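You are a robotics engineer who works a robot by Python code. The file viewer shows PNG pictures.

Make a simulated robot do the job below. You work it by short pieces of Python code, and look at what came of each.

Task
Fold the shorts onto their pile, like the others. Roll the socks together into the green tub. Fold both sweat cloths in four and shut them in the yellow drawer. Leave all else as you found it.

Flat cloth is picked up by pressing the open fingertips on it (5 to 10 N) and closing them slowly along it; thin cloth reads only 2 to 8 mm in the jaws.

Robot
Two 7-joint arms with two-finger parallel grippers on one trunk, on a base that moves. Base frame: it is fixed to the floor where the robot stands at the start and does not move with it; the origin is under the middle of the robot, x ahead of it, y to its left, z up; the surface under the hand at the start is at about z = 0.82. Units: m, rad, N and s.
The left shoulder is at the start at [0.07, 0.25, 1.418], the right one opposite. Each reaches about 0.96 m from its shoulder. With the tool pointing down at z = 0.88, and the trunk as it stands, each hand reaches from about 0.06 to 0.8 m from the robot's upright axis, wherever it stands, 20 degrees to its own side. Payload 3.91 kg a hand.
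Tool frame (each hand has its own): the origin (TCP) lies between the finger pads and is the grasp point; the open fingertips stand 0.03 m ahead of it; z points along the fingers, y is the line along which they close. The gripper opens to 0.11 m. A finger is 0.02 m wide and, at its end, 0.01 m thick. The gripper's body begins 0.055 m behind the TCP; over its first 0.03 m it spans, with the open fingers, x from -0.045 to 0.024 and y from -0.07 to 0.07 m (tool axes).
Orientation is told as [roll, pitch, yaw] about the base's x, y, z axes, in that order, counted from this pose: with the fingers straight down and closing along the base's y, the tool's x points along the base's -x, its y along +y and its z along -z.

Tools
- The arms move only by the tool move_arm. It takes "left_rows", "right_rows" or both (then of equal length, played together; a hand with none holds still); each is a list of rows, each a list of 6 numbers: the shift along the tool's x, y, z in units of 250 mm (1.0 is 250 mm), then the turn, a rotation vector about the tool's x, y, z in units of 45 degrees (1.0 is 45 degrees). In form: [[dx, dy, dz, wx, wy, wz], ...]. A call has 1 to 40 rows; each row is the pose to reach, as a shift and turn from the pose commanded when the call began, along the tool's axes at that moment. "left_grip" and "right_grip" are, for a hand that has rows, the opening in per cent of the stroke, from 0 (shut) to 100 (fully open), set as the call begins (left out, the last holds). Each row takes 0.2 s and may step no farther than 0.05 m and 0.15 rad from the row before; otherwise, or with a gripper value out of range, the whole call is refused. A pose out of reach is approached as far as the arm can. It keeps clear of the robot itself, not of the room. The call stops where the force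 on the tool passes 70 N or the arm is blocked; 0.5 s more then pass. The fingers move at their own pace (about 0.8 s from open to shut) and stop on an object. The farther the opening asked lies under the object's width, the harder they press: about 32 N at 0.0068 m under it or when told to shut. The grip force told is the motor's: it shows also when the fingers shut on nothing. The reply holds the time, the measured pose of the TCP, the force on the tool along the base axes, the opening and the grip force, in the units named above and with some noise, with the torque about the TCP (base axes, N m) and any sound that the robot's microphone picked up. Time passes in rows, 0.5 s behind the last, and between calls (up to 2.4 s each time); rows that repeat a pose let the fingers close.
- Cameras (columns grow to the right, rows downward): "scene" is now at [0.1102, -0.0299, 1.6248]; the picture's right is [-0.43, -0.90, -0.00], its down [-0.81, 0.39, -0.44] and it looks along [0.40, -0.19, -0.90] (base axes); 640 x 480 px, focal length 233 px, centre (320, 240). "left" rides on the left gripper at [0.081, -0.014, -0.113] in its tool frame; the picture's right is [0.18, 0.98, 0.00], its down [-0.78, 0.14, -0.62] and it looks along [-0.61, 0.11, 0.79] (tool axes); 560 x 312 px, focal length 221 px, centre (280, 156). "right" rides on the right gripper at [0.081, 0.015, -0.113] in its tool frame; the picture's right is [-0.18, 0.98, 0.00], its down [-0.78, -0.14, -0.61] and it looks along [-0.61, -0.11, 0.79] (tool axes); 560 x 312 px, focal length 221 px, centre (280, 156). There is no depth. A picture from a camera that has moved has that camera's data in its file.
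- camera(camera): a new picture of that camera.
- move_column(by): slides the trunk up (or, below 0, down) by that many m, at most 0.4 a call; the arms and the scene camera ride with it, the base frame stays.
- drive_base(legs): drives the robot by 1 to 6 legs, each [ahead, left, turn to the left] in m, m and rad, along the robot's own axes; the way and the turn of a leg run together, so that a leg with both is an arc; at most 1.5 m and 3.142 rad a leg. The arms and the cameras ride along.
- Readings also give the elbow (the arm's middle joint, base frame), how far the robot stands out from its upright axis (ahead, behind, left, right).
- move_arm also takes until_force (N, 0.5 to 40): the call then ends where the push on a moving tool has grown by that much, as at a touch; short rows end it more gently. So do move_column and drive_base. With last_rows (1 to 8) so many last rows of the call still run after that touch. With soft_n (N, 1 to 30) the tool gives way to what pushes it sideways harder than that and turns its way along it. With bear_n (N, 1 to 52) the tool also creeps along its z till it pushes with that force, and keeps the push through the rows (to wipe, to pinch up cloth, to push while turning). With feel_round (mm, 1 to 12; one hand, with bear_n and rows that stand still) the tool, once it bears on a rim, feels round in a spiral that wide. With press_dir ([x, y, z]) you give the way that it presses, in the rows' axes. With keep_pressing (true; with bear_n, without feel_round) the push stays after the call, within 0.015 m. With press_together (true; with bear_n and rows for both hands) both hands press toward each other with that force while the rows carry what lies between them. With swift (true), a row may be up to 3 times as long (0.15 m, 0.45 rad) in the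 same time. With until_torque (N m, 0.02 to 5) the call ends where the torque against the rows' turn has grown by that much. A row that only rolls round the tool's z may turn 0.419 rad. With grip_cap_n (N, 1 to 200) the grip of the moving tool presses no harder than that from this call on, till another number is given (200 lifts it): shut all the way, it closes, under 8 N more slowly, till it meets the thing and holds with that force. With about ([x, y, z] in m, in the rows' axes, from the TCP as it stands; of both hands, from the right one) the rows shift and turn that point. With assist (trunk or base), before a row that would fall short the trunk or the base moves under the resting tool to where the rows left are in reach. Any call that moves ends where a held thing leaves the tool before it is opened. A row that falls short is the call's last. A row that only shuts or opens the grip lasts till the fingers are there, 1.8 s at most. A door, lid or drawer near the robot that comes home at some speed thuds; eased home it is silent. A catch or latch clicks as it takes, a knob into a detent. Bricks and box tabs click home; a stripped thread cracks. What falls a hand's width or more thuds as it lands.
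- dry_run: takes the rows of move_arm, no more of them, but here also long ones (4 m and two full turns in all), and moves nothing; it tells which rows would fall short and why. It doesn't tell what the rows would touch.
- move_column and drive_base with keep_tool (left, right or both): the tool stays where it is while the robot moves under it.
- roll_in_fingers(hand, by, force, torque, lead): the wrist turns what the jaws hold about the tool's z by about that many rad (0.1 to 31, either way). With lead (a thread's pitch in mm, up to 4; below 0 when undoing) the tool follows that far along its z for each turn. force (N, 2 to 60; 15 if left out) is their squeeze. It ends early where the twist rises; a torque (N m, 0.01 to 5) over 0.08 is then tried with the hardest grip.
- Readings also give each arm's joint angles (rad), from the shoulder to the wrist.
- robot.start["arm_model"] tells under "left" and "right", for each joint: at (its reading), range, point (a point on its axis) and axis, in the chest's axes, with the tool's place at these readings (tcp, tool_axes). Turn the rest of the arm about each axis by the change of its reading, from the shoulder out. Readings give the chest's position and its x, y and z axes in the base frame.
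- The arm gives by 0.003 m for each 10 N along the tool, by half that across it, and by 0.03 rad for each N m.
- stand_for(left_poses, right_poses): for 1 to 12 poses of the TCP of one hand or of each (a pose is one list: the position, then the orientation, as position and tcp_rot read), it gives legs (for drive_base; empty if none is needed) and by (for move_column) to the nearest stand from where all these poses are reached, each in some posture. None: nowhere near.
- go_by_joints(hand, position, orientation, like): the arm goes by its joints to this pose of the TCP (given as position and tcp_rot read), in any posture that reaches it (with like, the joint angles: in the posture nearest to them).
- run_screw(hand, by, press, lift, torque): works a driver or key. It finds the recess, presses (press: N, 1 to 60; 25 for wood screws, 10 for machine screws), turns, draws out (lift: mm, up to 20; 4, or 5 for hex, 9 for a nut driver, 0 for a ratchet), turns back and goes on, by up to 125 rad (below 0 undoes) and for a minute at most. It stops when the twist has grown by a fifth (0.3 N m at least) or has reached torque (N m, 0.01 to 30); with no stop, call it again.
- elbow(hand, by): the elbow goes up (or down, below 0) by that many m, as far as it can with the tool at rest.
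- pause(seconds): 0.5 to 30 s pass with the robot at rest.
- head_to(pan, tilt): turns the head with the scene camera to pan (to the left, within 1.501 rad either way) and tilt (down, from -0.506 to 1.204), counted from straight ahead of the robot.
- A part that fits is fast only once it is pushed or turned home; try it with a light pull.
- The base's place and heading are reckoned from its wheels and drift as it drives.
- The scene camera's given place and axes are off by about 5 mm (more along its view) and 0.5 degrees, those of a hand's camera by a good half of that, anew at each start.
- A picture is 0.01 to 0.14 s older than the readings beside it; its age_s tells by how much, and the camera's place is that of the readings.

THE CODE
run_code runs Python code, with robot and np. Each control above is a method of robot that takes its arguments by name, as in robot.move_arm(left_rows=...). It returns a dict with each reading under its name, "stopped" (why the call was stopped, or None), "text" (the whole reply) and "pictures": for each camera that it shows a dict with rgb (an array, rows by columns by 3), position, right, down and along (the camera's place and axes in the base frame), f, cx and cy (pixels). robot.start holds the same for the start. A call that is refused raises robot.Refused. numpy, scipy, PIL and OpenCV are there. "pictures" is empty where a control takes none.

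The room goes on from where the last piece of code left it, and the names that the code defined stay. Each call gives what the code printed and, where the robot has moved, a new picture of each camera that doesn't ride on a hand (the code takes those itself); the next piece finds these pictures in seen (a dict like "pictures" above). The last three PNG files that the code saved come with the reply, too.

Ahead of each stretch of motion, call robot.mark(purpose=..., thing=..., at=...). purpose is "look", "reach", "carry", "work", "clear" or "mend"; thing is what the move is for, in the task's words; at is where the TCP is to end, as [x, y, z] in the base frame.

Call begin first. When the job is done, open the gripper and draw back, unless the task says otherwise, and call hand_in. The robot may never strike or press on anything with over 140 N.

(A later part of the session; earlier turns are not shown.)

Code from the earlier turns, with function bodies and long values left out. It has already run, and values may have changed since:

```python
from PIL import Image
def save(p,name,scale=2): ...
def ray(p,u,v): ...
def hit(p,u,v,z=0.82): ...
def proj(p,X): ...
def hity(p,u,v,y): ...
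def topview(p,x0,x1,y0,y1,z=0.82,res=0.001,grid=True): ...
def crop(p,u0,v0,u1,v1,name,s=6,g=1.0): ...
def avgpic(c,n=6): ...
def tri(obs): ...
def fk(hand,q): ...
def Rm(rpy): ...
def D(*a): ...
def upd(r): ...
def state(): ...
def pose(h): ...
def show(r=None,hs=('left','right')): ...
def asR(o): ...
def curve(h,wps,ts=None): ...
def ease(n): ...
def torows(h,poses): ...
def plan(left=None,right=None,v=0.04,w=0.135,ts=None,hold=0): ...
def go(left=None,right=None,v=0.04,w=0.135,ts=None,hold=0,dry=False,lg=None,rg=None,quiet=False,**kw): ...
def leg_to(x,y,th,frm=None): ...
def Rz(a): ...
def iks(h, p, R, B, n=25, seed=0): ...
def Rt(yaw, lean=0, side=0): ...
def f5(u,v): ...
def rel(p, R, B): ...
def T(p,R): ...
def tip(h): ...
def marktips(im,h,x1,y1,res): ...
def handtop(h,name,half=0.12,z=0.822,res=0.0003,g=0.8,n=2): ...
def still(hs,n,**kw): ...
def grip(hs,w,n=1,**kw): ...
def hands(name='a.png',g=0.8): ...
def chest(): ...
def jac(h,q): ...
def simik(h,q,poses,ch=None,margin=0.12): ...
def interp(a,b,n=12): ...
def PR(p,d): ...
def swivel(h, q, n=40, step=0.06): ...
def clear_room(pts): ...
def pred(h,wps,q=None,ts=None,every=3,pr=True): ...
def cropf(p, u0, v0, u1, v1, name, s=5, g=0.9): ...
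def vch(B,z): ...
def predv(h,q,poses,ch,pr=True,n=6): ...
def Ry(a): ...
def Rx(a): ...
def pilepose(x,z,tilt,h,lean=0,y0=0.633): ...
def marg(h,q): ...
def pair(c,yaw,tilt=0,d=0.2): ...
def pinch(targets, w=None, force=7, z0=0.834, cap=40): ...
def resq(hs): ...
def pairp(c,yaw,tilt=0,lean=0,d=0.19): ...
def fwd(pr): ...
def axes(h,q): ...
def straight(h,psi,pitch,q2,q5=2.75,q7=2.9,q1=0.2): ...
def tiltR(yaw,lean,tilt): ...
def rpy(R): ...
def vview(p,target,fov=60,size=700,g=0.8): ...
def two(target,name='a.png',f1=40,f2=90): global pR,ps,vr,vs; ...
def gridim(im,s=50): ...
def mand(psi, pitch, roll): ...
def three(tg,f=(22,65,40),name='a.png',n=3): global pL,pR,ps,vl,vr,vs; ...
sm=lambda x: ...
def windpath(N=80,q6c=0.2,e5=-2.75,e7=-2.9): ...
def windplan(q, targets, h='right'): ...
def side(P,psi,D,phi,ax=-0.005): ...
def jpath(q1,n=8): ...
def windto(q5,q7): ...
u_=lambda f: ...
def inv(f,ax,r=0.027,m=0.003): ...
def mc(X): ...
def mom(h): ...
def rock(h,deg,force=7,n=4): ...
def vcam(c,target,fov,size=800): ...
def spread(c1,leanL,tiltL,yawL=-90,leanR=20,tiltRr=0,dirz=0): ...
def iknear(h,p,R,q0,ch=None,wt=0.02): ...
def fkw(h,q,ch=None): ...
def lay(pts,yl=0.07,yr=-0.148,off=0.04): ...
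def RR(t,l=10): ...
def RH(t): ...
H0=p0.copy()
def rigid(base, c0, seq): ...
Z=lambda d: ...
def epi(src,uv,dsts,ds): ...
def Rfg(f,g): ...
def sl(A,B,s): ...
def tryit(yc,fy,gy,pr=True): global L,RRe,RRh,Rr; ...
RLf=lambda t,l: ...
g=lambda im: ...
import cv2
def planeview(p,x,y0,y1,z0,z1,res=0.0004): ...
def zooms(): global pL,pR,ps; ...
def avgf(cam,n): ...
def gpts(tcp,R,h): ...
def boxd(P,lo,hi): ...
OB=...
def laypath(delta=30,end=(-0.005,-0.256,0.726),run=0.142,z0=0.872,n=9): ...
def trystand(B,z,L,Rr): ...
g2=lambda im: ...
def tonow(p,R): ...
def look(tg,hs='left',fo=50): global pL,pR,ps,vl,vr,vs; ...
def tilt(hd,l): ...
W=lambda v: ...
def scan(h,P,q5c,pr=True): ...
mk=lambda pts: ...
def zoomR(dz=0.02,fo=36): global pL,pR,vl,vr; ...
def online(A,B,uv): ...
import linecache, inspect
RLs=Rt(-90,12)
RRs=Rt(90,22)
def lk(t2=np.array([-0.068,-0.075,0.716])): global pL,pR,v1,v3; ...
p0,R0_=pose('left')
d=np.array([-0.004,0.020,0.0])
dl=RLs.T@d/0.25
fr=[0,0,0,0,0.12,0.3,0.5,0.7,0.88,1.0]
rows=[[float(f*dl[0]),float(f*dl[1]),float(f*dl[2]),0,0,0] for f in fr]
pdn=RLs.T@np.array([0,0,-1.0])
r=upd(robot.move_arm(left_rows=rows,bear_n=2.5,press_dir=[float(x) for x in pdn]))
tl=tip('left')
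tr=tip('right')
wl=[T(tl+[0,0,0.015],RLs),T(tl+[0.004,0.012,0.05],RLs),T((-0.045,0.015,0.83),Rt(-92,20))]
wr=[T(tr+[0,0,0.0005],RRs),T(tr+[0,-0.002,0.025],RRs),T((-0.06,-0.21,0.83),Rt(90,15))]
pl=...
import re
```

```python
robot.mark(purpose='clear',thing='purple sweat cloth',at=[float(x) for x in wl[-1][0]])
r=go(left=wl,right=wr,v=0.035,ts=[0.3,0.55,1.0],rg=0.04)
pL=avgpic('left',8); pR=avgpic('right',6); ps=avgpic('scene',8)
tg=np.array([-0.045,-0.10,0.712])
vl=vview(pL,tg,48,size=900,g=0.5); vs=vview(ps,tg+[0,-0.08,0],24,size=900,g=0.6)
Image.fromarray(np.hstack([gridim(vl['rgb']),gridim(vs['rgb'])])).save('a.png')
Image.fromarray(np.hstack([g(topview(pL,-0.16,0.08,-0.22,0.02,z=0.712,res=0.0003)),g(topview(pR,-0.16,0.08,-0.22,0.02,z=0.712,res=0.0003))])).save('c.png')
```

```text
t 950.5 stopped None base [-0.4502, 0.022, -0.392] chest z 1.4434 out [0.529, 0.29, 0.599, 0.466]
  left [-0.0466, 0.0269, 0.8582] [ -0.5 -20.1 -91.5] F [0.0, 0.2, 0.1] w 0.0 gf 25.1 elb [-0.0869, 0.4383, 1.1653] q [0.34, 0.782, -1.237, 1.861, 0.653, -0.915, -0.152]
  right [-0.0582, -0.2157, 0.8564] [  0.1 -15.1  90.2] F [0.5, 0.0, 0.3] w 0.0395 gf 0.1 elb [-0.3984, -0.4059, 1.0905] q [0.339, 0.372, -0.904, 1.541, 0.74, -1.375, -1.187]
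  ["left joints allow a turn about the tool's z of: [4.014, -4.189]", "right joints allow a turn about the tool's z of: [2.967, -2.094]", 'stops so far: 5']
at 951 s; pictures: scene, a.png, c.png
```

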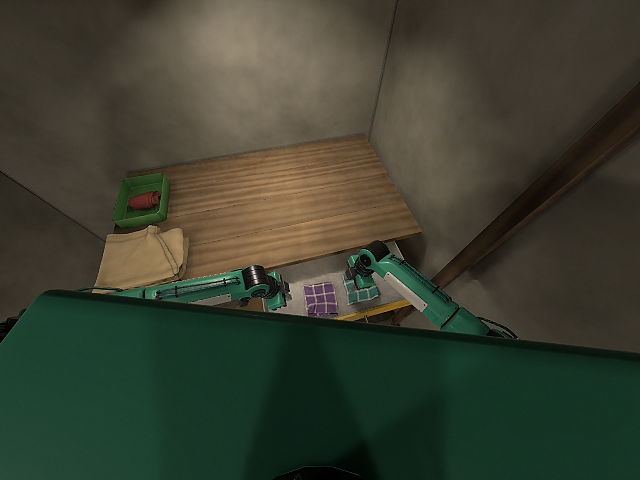

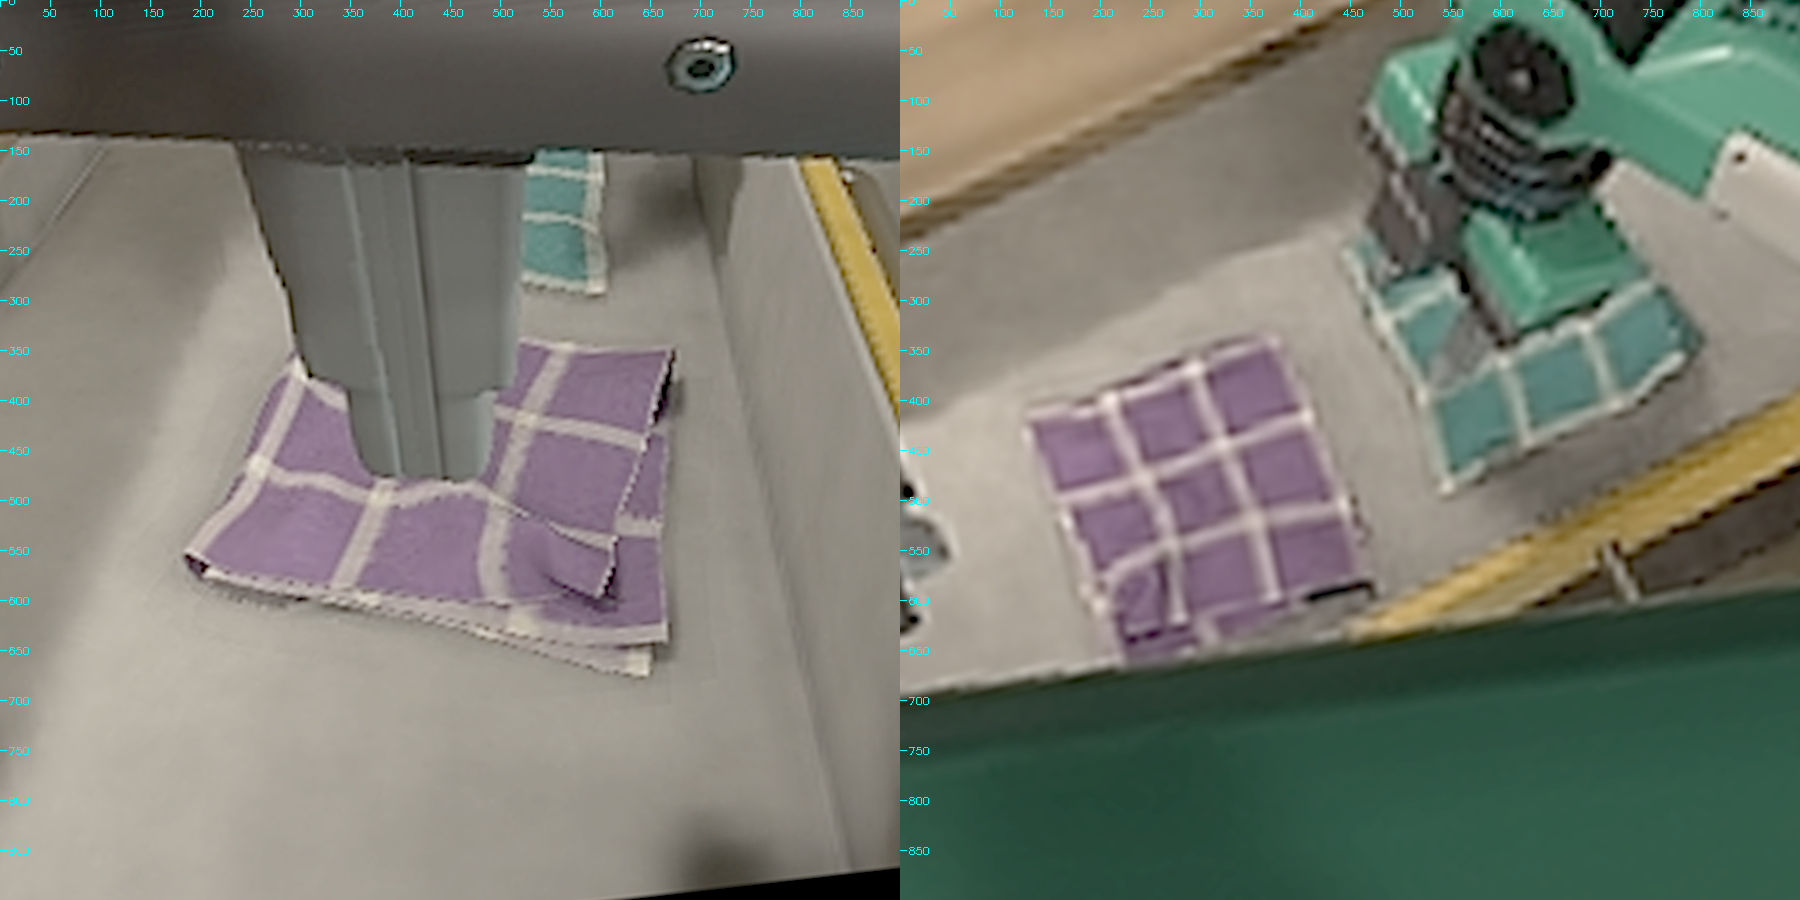

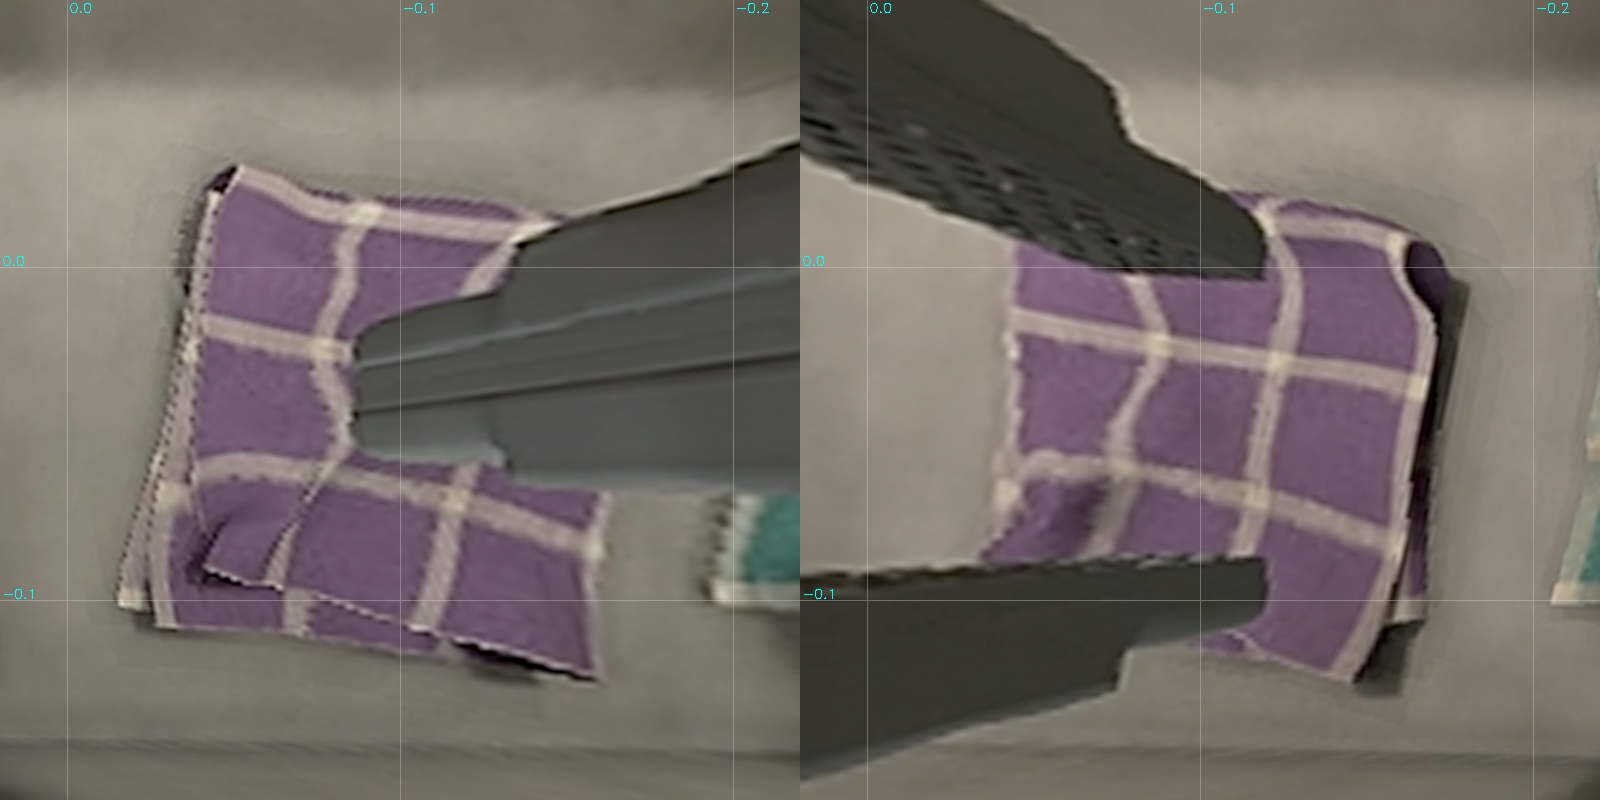

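```python
t2=np.array([-0.08,-0.05,0.712])
pL=avgpic('left',12); pR=avgpic('right',8)
v1=vview(pL,t2,22,size=900,g=0.5); v3=vview(pR,np.array([-0.2,-0.19,0.74]),70,size=900,g=0.55)
Image.fromarray(np.hstack([gridim(v1['rgb']),gridim(v3['rgb'])])).save('a.png')
Rh=Rz(np.radians(-1))@RH(55)
print(Rh.round(3), H0 if 'H0' in globals() else None)
barO=np.array([-0.200,-0.183,0.7365])
for th in (55,45,35):
    Rq=Rz(np.radians(-1))@RH(th)
    print('lean',th)
    w_=[T((-0.17,-0.20,0.845),RH(th*0.5)),T(barO-0.035*Rq[:,2],Rq),T(barO+0.015*Rq[:,2],Rq),T(barO+0.015*Rq[:,2]+[0.27,-0.007,0],Rq)]
    o=pred('right',w_,every=3)
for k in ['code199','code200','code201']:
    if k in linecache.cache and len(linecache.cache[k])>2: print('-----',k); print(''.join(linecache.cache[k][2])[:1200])
```

```text
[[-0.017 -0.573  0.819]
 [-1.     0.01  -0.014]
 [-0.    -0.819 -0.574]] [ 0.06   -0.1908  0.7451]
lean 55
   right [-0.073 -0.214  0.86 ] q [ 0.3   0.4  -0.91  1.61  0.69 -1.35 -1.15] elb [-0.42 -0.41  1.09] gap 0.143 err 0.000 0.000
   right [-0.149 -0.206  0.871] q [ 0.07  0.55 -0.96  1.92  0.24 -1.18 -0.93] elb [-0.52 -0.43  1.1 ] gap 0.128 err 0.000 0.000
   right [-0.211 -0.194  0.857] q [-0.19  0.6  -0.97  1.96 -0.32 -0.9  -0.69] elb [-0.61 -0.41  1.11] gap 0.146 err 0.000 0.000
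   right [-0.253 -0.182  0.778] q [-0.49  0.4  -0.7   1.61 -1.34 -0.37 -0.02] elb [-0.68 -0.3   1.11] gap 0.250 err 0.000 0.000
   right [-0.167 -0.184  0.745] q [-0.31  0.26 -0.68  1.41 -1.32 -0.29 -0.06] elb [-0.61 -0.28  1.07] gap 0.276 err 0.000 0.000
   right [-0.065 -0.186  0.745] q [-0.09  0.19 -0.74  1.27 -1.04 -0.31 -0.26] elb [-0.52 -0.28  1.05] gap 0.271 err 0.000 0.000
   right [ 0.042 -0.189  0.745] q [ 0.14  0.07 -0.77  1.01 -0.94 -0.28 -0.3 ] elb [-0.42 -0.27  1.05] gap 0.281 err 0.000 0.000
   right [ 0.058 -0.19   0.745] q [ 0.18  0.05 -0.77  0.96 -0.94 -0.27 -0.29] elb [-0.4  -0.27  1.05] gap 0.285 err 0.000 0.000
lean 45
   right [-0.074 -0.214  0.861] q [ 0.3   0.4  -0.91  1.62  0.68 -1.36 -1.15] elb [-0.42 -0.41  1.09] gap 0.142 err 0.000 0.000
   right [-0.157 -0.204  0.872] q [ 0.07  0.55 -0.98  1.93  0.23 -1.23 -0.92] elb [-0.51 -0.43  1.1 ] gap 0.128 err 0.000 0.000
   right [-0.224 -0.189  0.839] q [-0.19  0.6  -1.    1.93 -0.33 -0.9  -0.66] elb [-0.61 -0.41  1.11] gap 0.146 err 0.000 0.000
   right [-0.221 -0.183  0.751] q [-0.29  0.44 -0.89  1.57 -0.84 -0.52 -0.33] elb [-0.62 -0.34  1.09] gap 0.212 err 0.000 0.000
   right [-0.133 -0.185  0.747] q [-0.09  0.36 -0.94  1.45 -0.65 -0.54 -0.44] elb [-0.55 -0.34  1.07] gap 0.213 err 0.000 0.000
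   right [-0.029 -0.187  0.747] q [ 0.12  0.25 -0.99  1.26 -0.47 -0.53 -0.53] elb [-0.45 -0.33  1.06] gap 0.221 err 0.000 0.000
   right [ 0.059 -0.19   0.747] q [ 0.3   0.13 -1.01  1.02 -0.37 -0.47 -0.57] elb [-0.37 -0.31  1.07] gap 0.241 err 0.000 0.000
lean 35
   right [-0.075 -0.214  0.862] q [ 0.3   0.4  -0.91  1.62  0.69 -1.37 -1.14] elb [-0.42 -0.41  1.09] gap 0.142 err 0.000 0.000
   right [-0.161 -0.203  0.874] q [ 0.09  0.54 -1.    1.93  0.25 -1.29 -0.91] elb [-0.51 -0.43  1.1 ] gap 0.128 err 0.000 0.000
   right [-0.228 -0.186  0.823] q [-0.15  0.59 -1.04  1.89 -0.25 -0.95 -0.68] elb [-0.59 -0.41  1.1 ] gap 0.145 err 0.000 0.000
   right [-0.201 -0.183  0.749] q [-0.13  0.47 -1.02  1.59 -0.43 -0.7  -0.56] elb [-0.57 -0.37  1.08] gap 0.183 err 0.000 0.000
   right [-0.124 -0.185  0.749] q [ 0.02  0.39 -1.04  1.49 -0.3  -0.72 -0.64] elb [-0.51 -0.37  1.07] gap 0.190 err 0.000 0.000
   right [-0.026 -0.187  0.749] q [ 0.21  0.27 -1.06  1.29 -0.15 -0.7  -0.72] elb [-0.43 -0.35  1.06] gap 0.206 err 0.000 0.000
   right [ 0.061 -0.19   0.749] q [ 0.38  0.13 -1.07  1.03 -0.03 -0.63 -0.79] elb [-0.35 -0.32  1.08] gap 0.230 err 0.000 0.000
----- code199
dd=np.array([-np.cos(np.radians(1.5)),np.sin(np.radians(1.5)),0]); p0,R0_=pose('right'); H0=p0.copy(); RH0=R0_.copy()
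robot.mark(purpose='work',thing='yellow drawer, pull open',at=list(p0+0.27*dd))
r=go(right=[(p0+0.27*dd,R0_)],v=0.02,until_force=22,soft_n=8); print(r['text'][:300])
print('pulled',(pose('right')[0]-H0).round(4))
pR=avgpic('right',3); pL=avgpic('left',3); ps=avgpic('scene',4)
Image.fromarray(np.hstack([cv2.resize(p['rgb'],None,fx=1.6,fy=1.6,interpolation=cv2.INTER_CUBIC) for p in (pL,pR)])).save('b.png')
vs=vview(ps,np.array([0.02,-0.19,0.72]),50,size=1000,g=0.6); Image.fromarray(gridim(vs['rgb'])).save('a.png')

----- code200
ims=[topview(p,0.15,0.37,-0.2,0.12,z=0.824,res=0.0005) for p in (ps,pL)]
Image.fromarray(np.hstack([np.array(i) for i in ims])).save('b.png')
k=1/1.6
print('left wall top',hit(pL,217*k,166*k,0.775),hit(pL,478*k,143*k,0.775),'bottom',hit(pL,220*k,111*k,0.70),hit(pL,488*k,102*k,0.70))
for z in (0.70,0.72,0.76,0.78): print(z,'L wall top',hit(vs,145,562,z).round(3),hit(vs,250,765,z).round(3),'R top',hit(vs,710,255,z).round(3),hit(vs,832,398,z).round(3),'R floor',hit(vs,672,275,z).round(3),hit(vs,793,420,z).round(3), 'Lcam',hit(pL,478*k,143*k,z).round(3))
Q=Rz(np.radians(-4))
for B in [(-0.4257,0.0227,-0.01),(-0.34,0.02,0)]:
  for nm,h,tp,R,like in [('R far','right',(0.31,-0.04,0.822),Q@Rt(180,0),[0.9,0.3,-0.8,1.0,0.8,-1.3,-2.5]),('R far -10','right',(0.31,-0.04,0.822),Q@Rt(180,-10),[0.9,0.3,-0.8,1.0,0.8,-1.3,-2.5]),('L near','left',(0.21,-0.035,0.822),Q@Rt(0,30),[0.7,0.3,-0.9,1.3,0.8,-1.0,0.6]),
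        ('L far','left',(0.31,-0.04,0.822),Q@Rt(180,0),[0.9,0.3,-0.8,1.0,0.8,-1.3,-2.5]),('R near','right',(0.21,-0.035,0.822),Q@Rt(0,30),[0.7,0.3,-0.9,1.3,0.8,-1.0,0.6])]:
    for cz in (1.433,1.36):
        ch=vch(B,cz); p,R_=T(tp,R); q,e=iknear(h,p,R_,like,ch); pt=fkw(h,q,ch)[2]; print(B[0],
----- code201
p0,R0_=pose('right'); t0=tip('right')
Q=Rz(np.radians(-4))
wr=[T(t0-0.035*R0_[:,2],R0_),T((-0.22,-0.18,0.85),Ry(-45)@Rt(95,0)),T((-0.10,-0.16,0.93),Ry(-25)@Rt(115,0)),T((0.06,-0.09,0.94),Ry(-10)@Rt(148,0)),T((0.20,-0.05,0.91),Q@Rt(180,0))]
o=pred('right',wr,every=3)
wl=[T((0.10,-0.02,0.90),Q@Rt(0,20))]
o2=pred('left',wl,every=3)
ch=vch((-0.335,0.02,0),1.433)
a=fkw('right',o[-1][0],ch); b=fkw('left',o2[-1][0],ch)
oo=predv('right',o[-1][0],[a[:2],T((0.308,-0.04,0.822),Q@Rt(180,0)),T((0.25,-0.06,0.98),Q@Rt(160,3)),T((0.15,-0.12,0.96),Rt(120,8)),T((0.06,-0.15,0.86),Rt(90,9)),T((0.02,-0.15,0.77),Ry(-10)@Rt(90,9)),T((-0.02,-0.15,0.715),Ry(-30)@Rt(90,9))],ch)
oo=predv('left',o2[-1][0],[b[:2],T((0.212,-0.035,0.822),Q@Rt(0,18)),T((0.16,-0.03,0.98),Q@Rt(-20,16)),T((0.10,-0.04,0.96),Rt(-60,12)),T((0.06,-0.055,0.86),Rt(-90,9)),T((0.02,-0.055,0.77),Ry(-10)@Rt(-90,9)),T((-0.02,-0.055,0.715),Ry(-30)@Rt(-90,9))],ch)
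at 951 s; pictures: a.png
```

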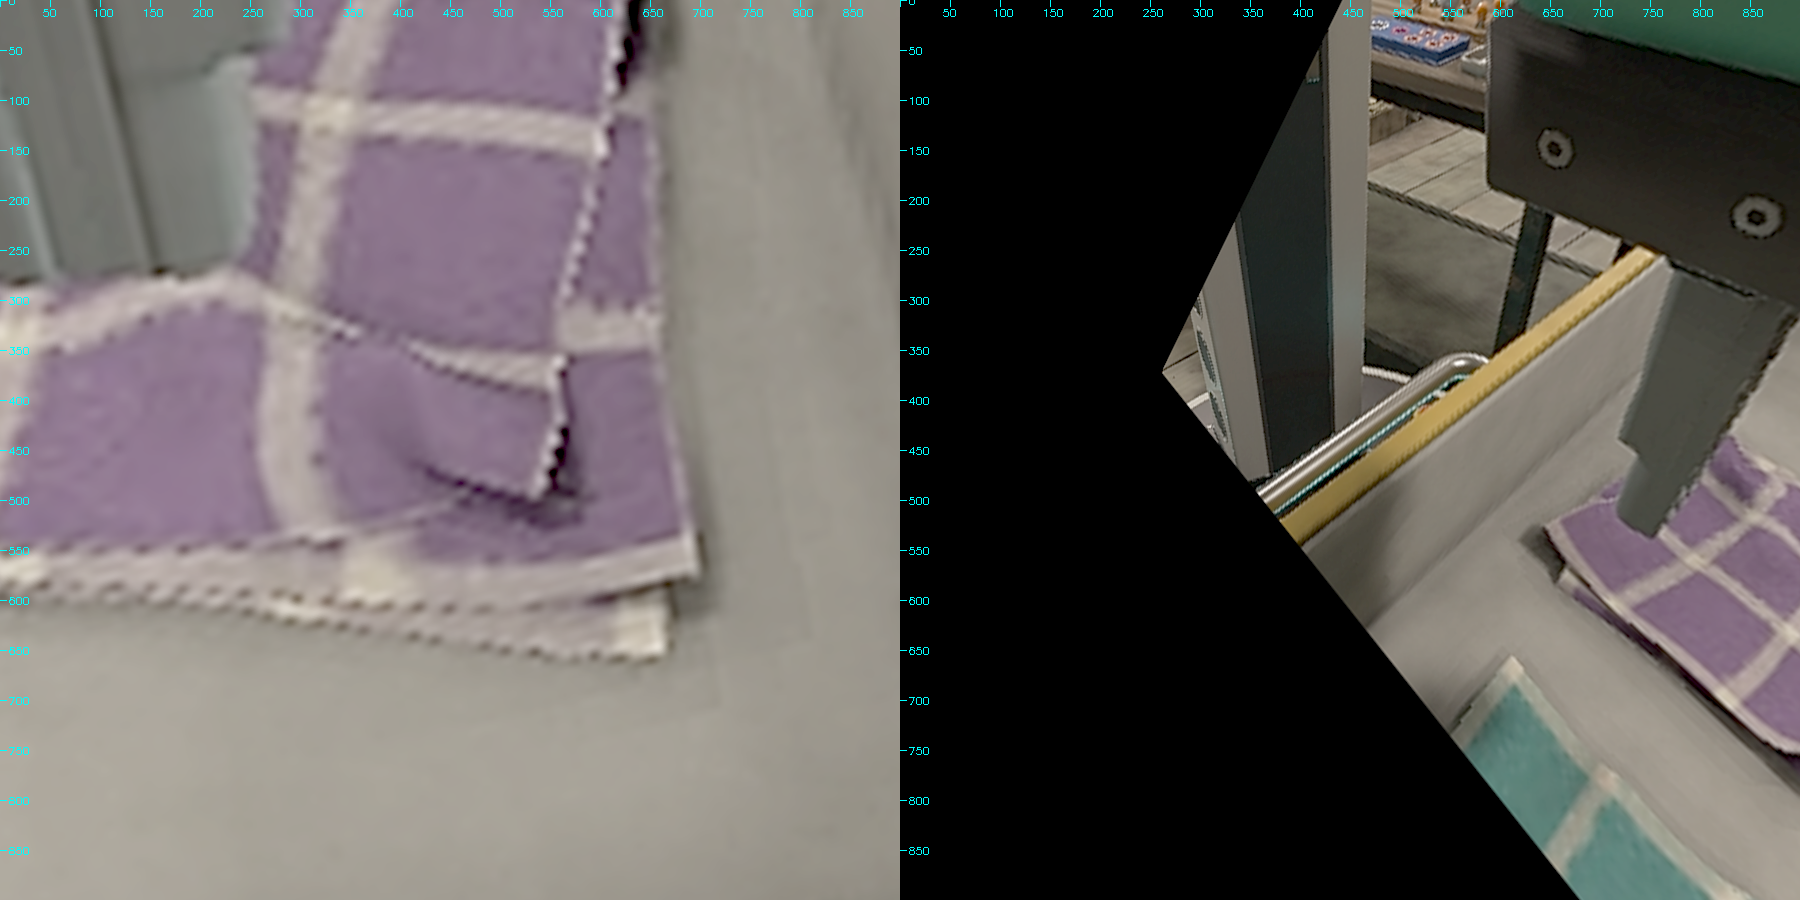

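```python
pR0=pR; v30=v3
for uv in ((1470-900,362),(1265-900,497),(1400-900,402)):
    print(uv,hit(v3,*uv,0.7365).round(4))
print('front top',hit(v3,1290-900,528,0.787).round(4),hit(v3,1640-900,262,0.787).round(4))
Rq=Rz(np.radians(-1))@RH(50); barO=np.array([-0.200,-0.186,0.7365])
wr=[T((-0.15,-0.205,0.835),Ry(-18)@Rt(90,8)),T((-0.225,-0.19,0.815),RH(38)),T(barO-0.045*Rq[:,2],Rq)]
wl=[T((-0.13,0.17,0.90),Rt(-65,15))]
o=pred('right',wr,every=2); o=pred('left',wl,every=3)
pl=plan(right=wr)['right']
def fpts(p_,R_,w=0.03): return np.array([p_+R_@np.array([x,s*(w/2+t),z]) for x in (-0.01,0.01) for s in (-1,1) for t,z in ((0,0.03),(0.01,0.03),(0.02,-0.02),(0.025,-0.055))])
print('front clearance body',[round(float(boxd(gpts(p_,R_,'right'),*OB['front']).min()),3) for p_,R_ in pl])
print('front clearance fingers',[round(float(boxd(fpts(p_,R_),*OB['front']).min()),3) for p_,R_ in pl])
r=go(left=wl,right=wr,dry=True)
```

```text
(570, 362) [-0.2    -0.1037  0.7365]
(365, 497) [-0.2094 -0.2304  0.7365]
(500, 402) [-0.2063 -0.1497  0.7365]
front top [-0.1617 -0.2558  0.787 ] [-0.1552 -0.0489  0.787 ]
   right [-0.078 -0.215  0.859] q [ 0.29  0.42 -0.91  1.63  0.68 -1.34 -1.15] elb [-0.42 -0.41  1.09] gap 0.141 err 0.000 0.000
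   right [-0.149 -0.21   0.863] q [ 0.08  0.56 -0.94  1.88  0.37 -1.16 -1.01] elb [-0.51 -0.43  1.1 ] gap 0.123 err 0.000 0.000
   right [-0.212 -0.199  0.855] q [-0.16  0.61 -0.94  1.98 -0.07 -0.95 -0.84] elb [-0.6  -0.42  1.11] gap 0.137 err 0.000 0.000
   right [-0.25  -0.188  0.827] q [-0.39  0.55 -0.85  1.88 -0.59 -0.67 -0.61] elb [-0.66 -0.37  1.12] gap 0.185 err 0.000 0.000
   right [-0.257 -0.185  0.785] q [-0.51  0.4  -0.67  1.68 -1.04 -0.38 -0.33] elb [-0.69 -0.3   1.11] gap 0.252 err 0.000 0.000
   left [-0.056  0.043  0.866] q [ 0.31  0.82 -1.22  1.91  0.61 -0.93 -0.08] elb [-0.1   0.45  1.17] gap 0.686 err 0.000 0.000
   left [-0.111  0.139  0.911] q [ 0.06  1.05 -1.12  2.2   0.37 -0.98  0.35] elb [-0.14  0.53  1.23] gap 0.770 err 0.000 0.000
   left [-0.133  0.177  0.929] q [-0.06  1.15 -1.09  2.29  0.27 -0.98  0.53] elb [-0.15  0.56  1.26] gap 0.802 err 0.000 0.000
front clearance body [0.116, 0.114, 0.121, 0.126, 0.132, 0.14, 0.14, 0.127, 0.119]
front clearance fingers [0.067, 0.045, 0.039, 0.042, 0.05, 0.054, 0.052, 0.046, 0.046]
9 rows: every row is in reach
at 951 s; pictures: scene
```

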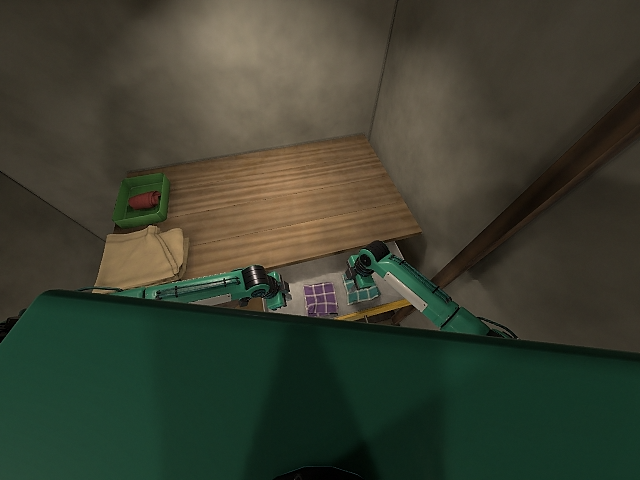

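```python
Rq=Rz(np.radians(-2))@RH(50); barO=np.array([-0.2075,-0.18,0.7365])
wr=[T((-0.15,-0.205,0.835),Ry(-18)@Rt(90,8)),T((-0.228,-0.187,0.812),RH(38)),T(barO-0.035*Rq[:,2],Rq)]
wl=[T((-0.10,0.14,0.90),Rt(-70,15))]
robot.mark(purpose='reach',thing='yellow drawer handle',at=[float(x) for x in barO-0.016*Rq[:,2]])
r=go(left=wl,right=wr,v=0.04,lg=0.07,rg=0.032)
pR=avgpic('right',5); pL=avgpic('left',5)
v3=vview(pR,barO,60,size=900,g=0.55); v1=vview(pL,barO,36,size=900,g=0.55)
im=gridim(v3['rgb']).copy(); im1=gridim(v1['rgb']).copy()
for yy in (-0.24,-0.21,-0.18,-0.15,-0.12):
    X=barO+np.array([0.035*(yy+0.18),yy+0.18,0])
    for v_,i_ in ((v3,im),(v1,im1)):
        u=proj(v_,X); cv2.circle(i_,(int(u[0]),int(u[1])),4,(255,0,0),-1)
Image.fromarray(np.hstack([im,im1])).save('a.png')
```

```text
t 952.9 stopped None base [-0.4502, 0.022, -0.392] chest z 1.4437 out [0.323, 0.29, 0.675, 0.47]
  left [-0.0997, 0.1459, 0.9279] [  0.2 -15.2 -70.4] F [0.3, 0.3, 0.7] w 0.0694 gf 0.2 elb [-0.1379, 0.5396, 1.2423] q [0.072, 1.086, -1.101, 2.232, 0.407, -1.007, 0.363]
  right [-0.2604, -0.1791, 0.7792] [-49.9   0.3  87.9] F [0.2, 0.0, -0.1] w 0.0318 gf 0.1 elb [-0.6875, -0.2948, 1.1079] q [-0.515, 0.382, -0.679, 1.66, -1.103, -0.4, -0.274]
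  ["left joints allow a turn about the tool's z of: [4.189, -4.014]", "right joints allow a turn about the tool's z of: [5.061, -3.665]", 'stops so far: 5']
at 953 s; pictures: scene, a.png
```

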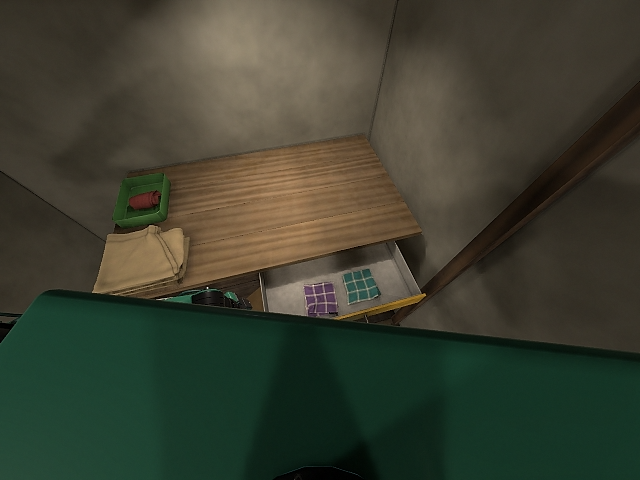

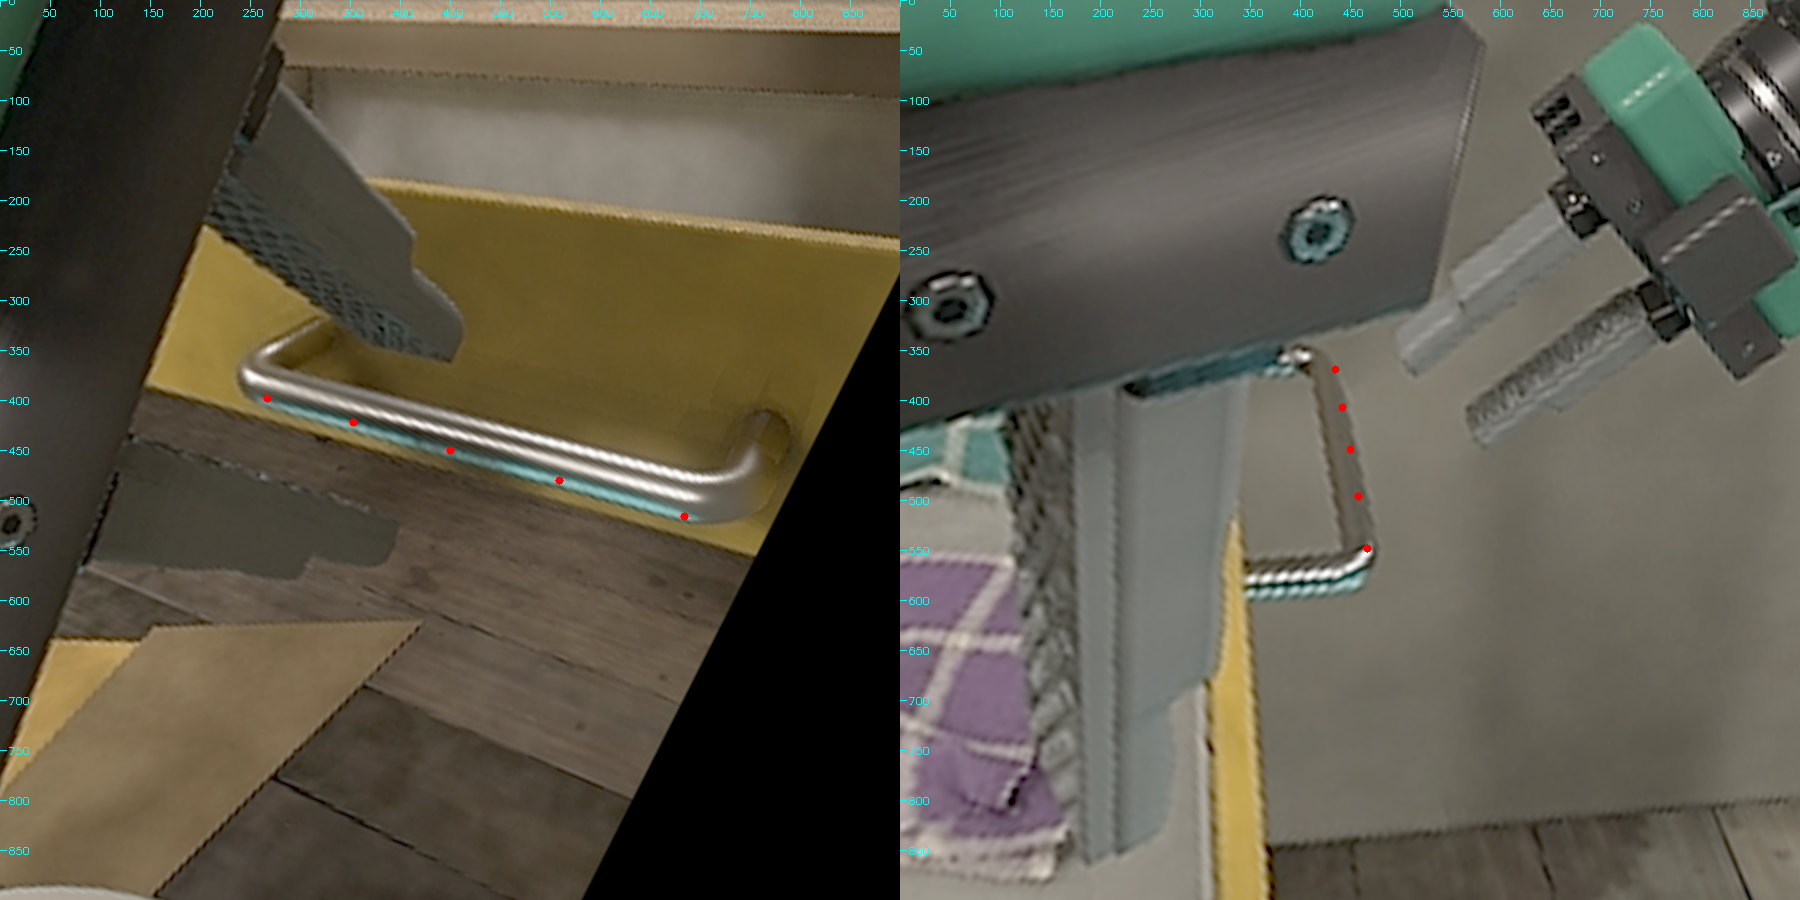

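```python
ps=avgpic('scene',10)
Image.fromarray(g(topview(ps,-0.2,0.15,-0.5,0.12,z=0.712,res=0.0005))).save('c.png')
barO=np.array([-0.2035,-0.18,0.738])
robot.mark(purpose='reach',thing='yellow drawer handle',at=[float(x) for x in barO-0.013*Rq[:,2]])
r=go(right=[T(barO+0.017*Rq[:,2],Rq)],v=0.02)
if not r['stopped'] and np.linalg.norm(r['right_wrist_force'])<4:
    r=grip(('right',),0,n=1,grip_cap_n=200); show(r,['right'])
pR=avgpic('right',2); Image.fromarray(cv2.resize(pR['rgb'],None,fx=2,fy=2)).save('b.png')
```

```text
t 954.1 stopped None base [-0.4502, 0.022, -0.392] chest z 1.4437 out [0.334, 0.29, 0.674, 0.44]
  right [-0.213, -0.1808, 0.7448] [-50.1  -0.1  87.9] F [0.2, 0.2, 0.5] w 0.0318 gf 0.0 elb [-0.6425, -0.2838, 1.0798] q [-0.396, 0.304, -0.679, 1.499, -1.101, -0.349, -0.262]
  ["right joints allow a turn about the tool's z of: [4.712, -3.84]", 'stops so far: 5']
t 954.9 stopped None base [-0.4502, 0.022, -0.391] chest z 1.4441 out [0.33, 0.29, 0.675, 0.44]
  right [-0.2116, -0.1797, 0.7479] [-50.5   0.5  88. ] F [3.3, 0.2, 10.0] w 0.0116 gf 31.8 elb [-0.6418, -0.2825, 1.0823] q [-0.394, 0.305, -0.681, 1.506, -1.105, -0.353, -0.267]
  ["right joints allow a turn about the tool's z of: [4.712, -3.84]", 'stops so far: 5']
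at 955 s; pictures: scene, c.png, b.png
```

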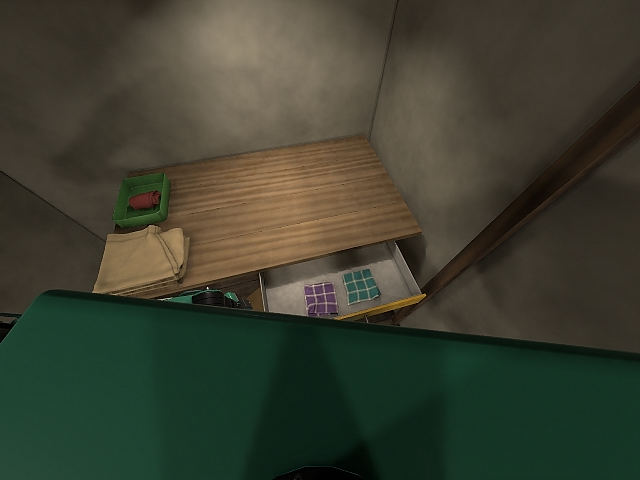

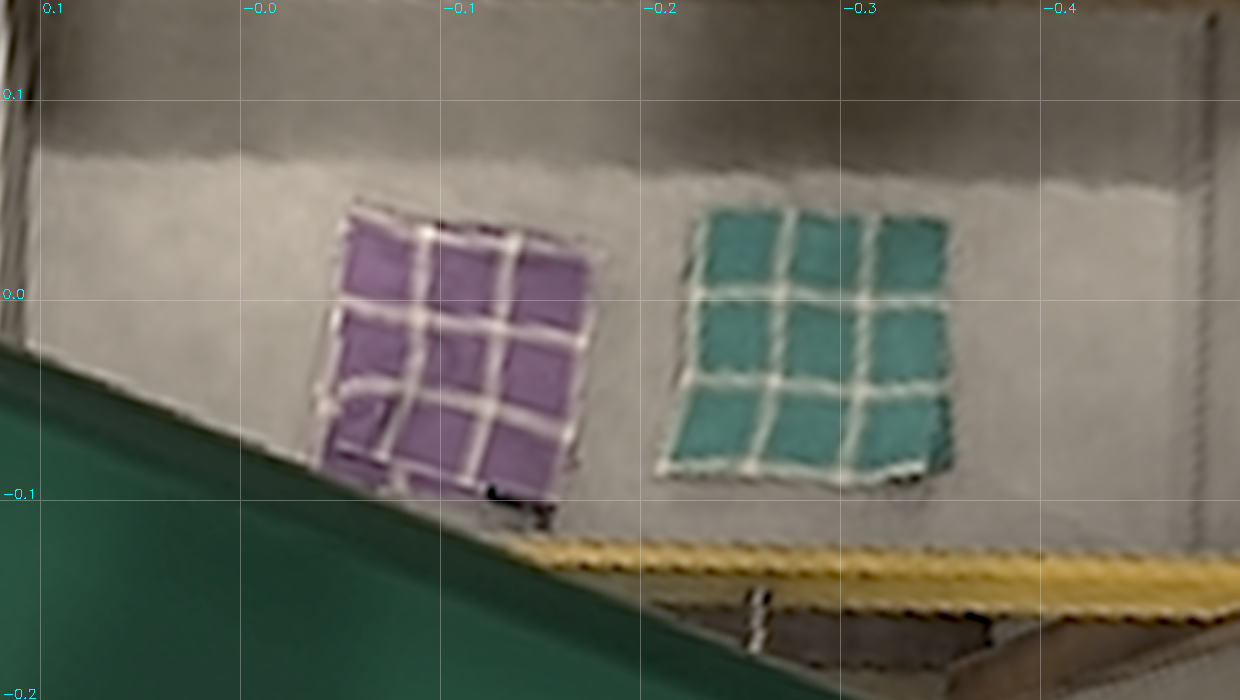

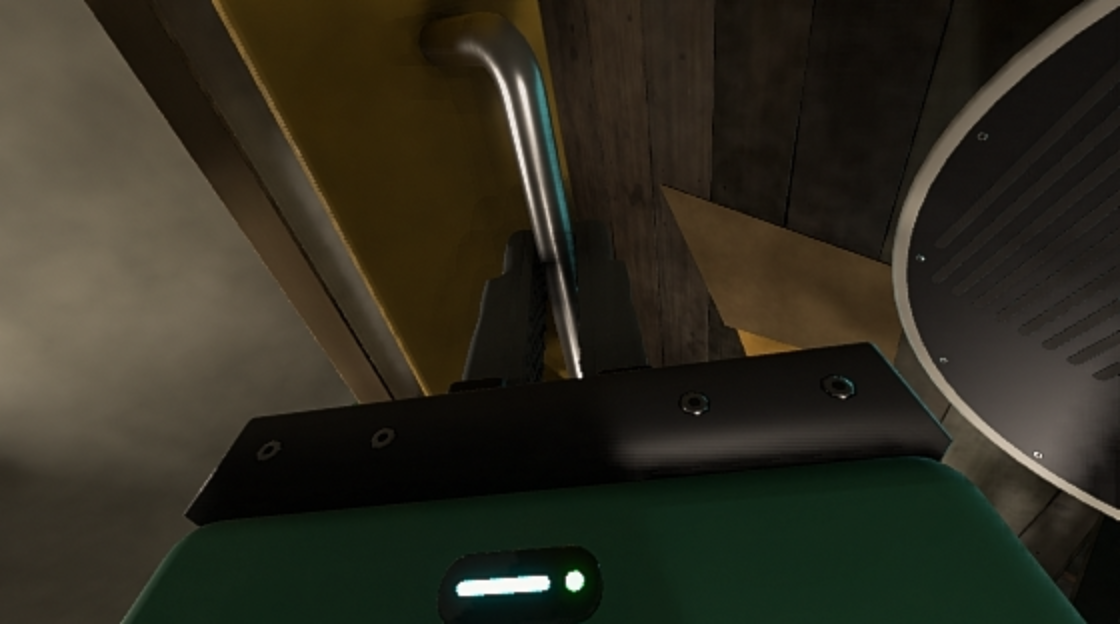

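```python
dc=np.array([np.cos(np.radians(1.9)),-np.sin(np.radians(1.9)),0]); p0,R0_=pose('right'); P0=p0.copy()
robot.mark(purpose='work',thing='yellow drawer, push shut',at=[float(x) for x in p0+0.27*dc])
r=go(right=[(p0+0.24*dc+[0,0,0.001],R0_)],v=0.024,soft_n=8); print('pushed',(pose('right')[0]-P0).round(4))
if not r['stopped'] and abs(r['right_wrist_force'][0])<15:
    p1,R1_=pose('right')
    r=go(right=[(p1+0.045*dc,R1_)],v=0.006,until_force=12,soft_n=8); print(r['text'][:700]); print('pushed',(pose('right')[0]-P0).round(4))
pR=avgpic('right',3); pL=avgpic('left',3); ps=avgpic('scene',4)
Image.fromarray(np.hstack([g(cv2.resize(p['rgb'],None,fx=1.6,fy=1.6,interpolation=cv2.INTER_CUBIC)) for p in (pL,pR)])).save('b.png')
vs=vview(ps,np.array([0.08,-0.19,0.76]),44,size=1000,g=0.6); Image.fromarray(gridim(vs['rgb'])).save('a.png')
```

```text
t 957.7 stopped None base [-0.4502, 0.0221, -0.391] chest z 1.4434 out [0.551, 0.29, 0.676, 0.368]
  right [0.0256, -0.1852, 0.7477] [-50.7   0.2  88.5] F [-2.1, 5.3, 2.9] w 0.0116 gf 32.0 elb [-0.4263, -0.2908, 1.0484] q [0.136, 0.12, -0.841, 1.103, -0.66, -0.393, -0.503]
  ["right joints allow a turn about the tool's z of: [1.92, -3.84]", 'stops so far: 5']
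pushed [ 0.2372 -0.0055 -0.0002]
t 960.1 stopped stopped in row 9 (right hand): the force on the tool changed by as much as was asked; the commanded pose now lies on the row's line, as far along as the tool got base [-0.45, 0.0219, -0.392] chest z 1.444 out [0.582, 0.29, 0.675, 0.35]
  right [0.0602, -0.1851, 0.7481] [-50.3   0.3  88.6] F [-3.0, 2.0, 2.9] w 0.0116 gf 32.2 elb [-0.3905, -0.285, 1.0558] q [0.209, 0.075, -0.85, 1.005, -0.625, -0.377, -0.517]
  ["right joints allow a turn about the tool's z of: [1.571, -3.84]", 'heard: thud', 'stops so far: 5', "stopped in row 9 (right hand): the force on the tool changed by as much as was asked; the commanded pose now lies on the row's line, as far along as the tool got"]
t: 960.1
left_position: [-0.0985, 0.1471, 0.9263]
left_tcp_rot: [0.003, -0.266, -1.228]
left_wrist_force: [-0.1, 0.0, -0.1]
left_moment: [-0.02, -0.01, 0.03]
left_grip_width: 0.0694
left_finger_force: 0.1
left_joint angles: [0.072, 1.084, -1.101, 2.232, 0.405, -1.009, 0.363]
left_elbow: [-0.1357, 0.5382, 1.2411]
right_position: [0.0602, -0.1851, 0.7481]
right_tcp_rot: [-0.878, 0.006, 1.547]
right_wrist_force: [-3.0, 2.0, 2.9]
right_moment: [-0.06, 0.06, 0.1]
right_grip_width: 0.0116
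right_finger_force: 32.2
right_joint angles: [0.209, 0.075, -0.85, 1.005, -0.625, -0.377, -0.517]
right_elbow: [-0.3905, -0.285, 1.0558]
right joints allow a turn about the tool's z of: [1.571, -3.84]
trunk trave
pushed [ 0.2718 -0.0054  0.0002]
at 960 s; pictures: scene, b.png, a.png
```

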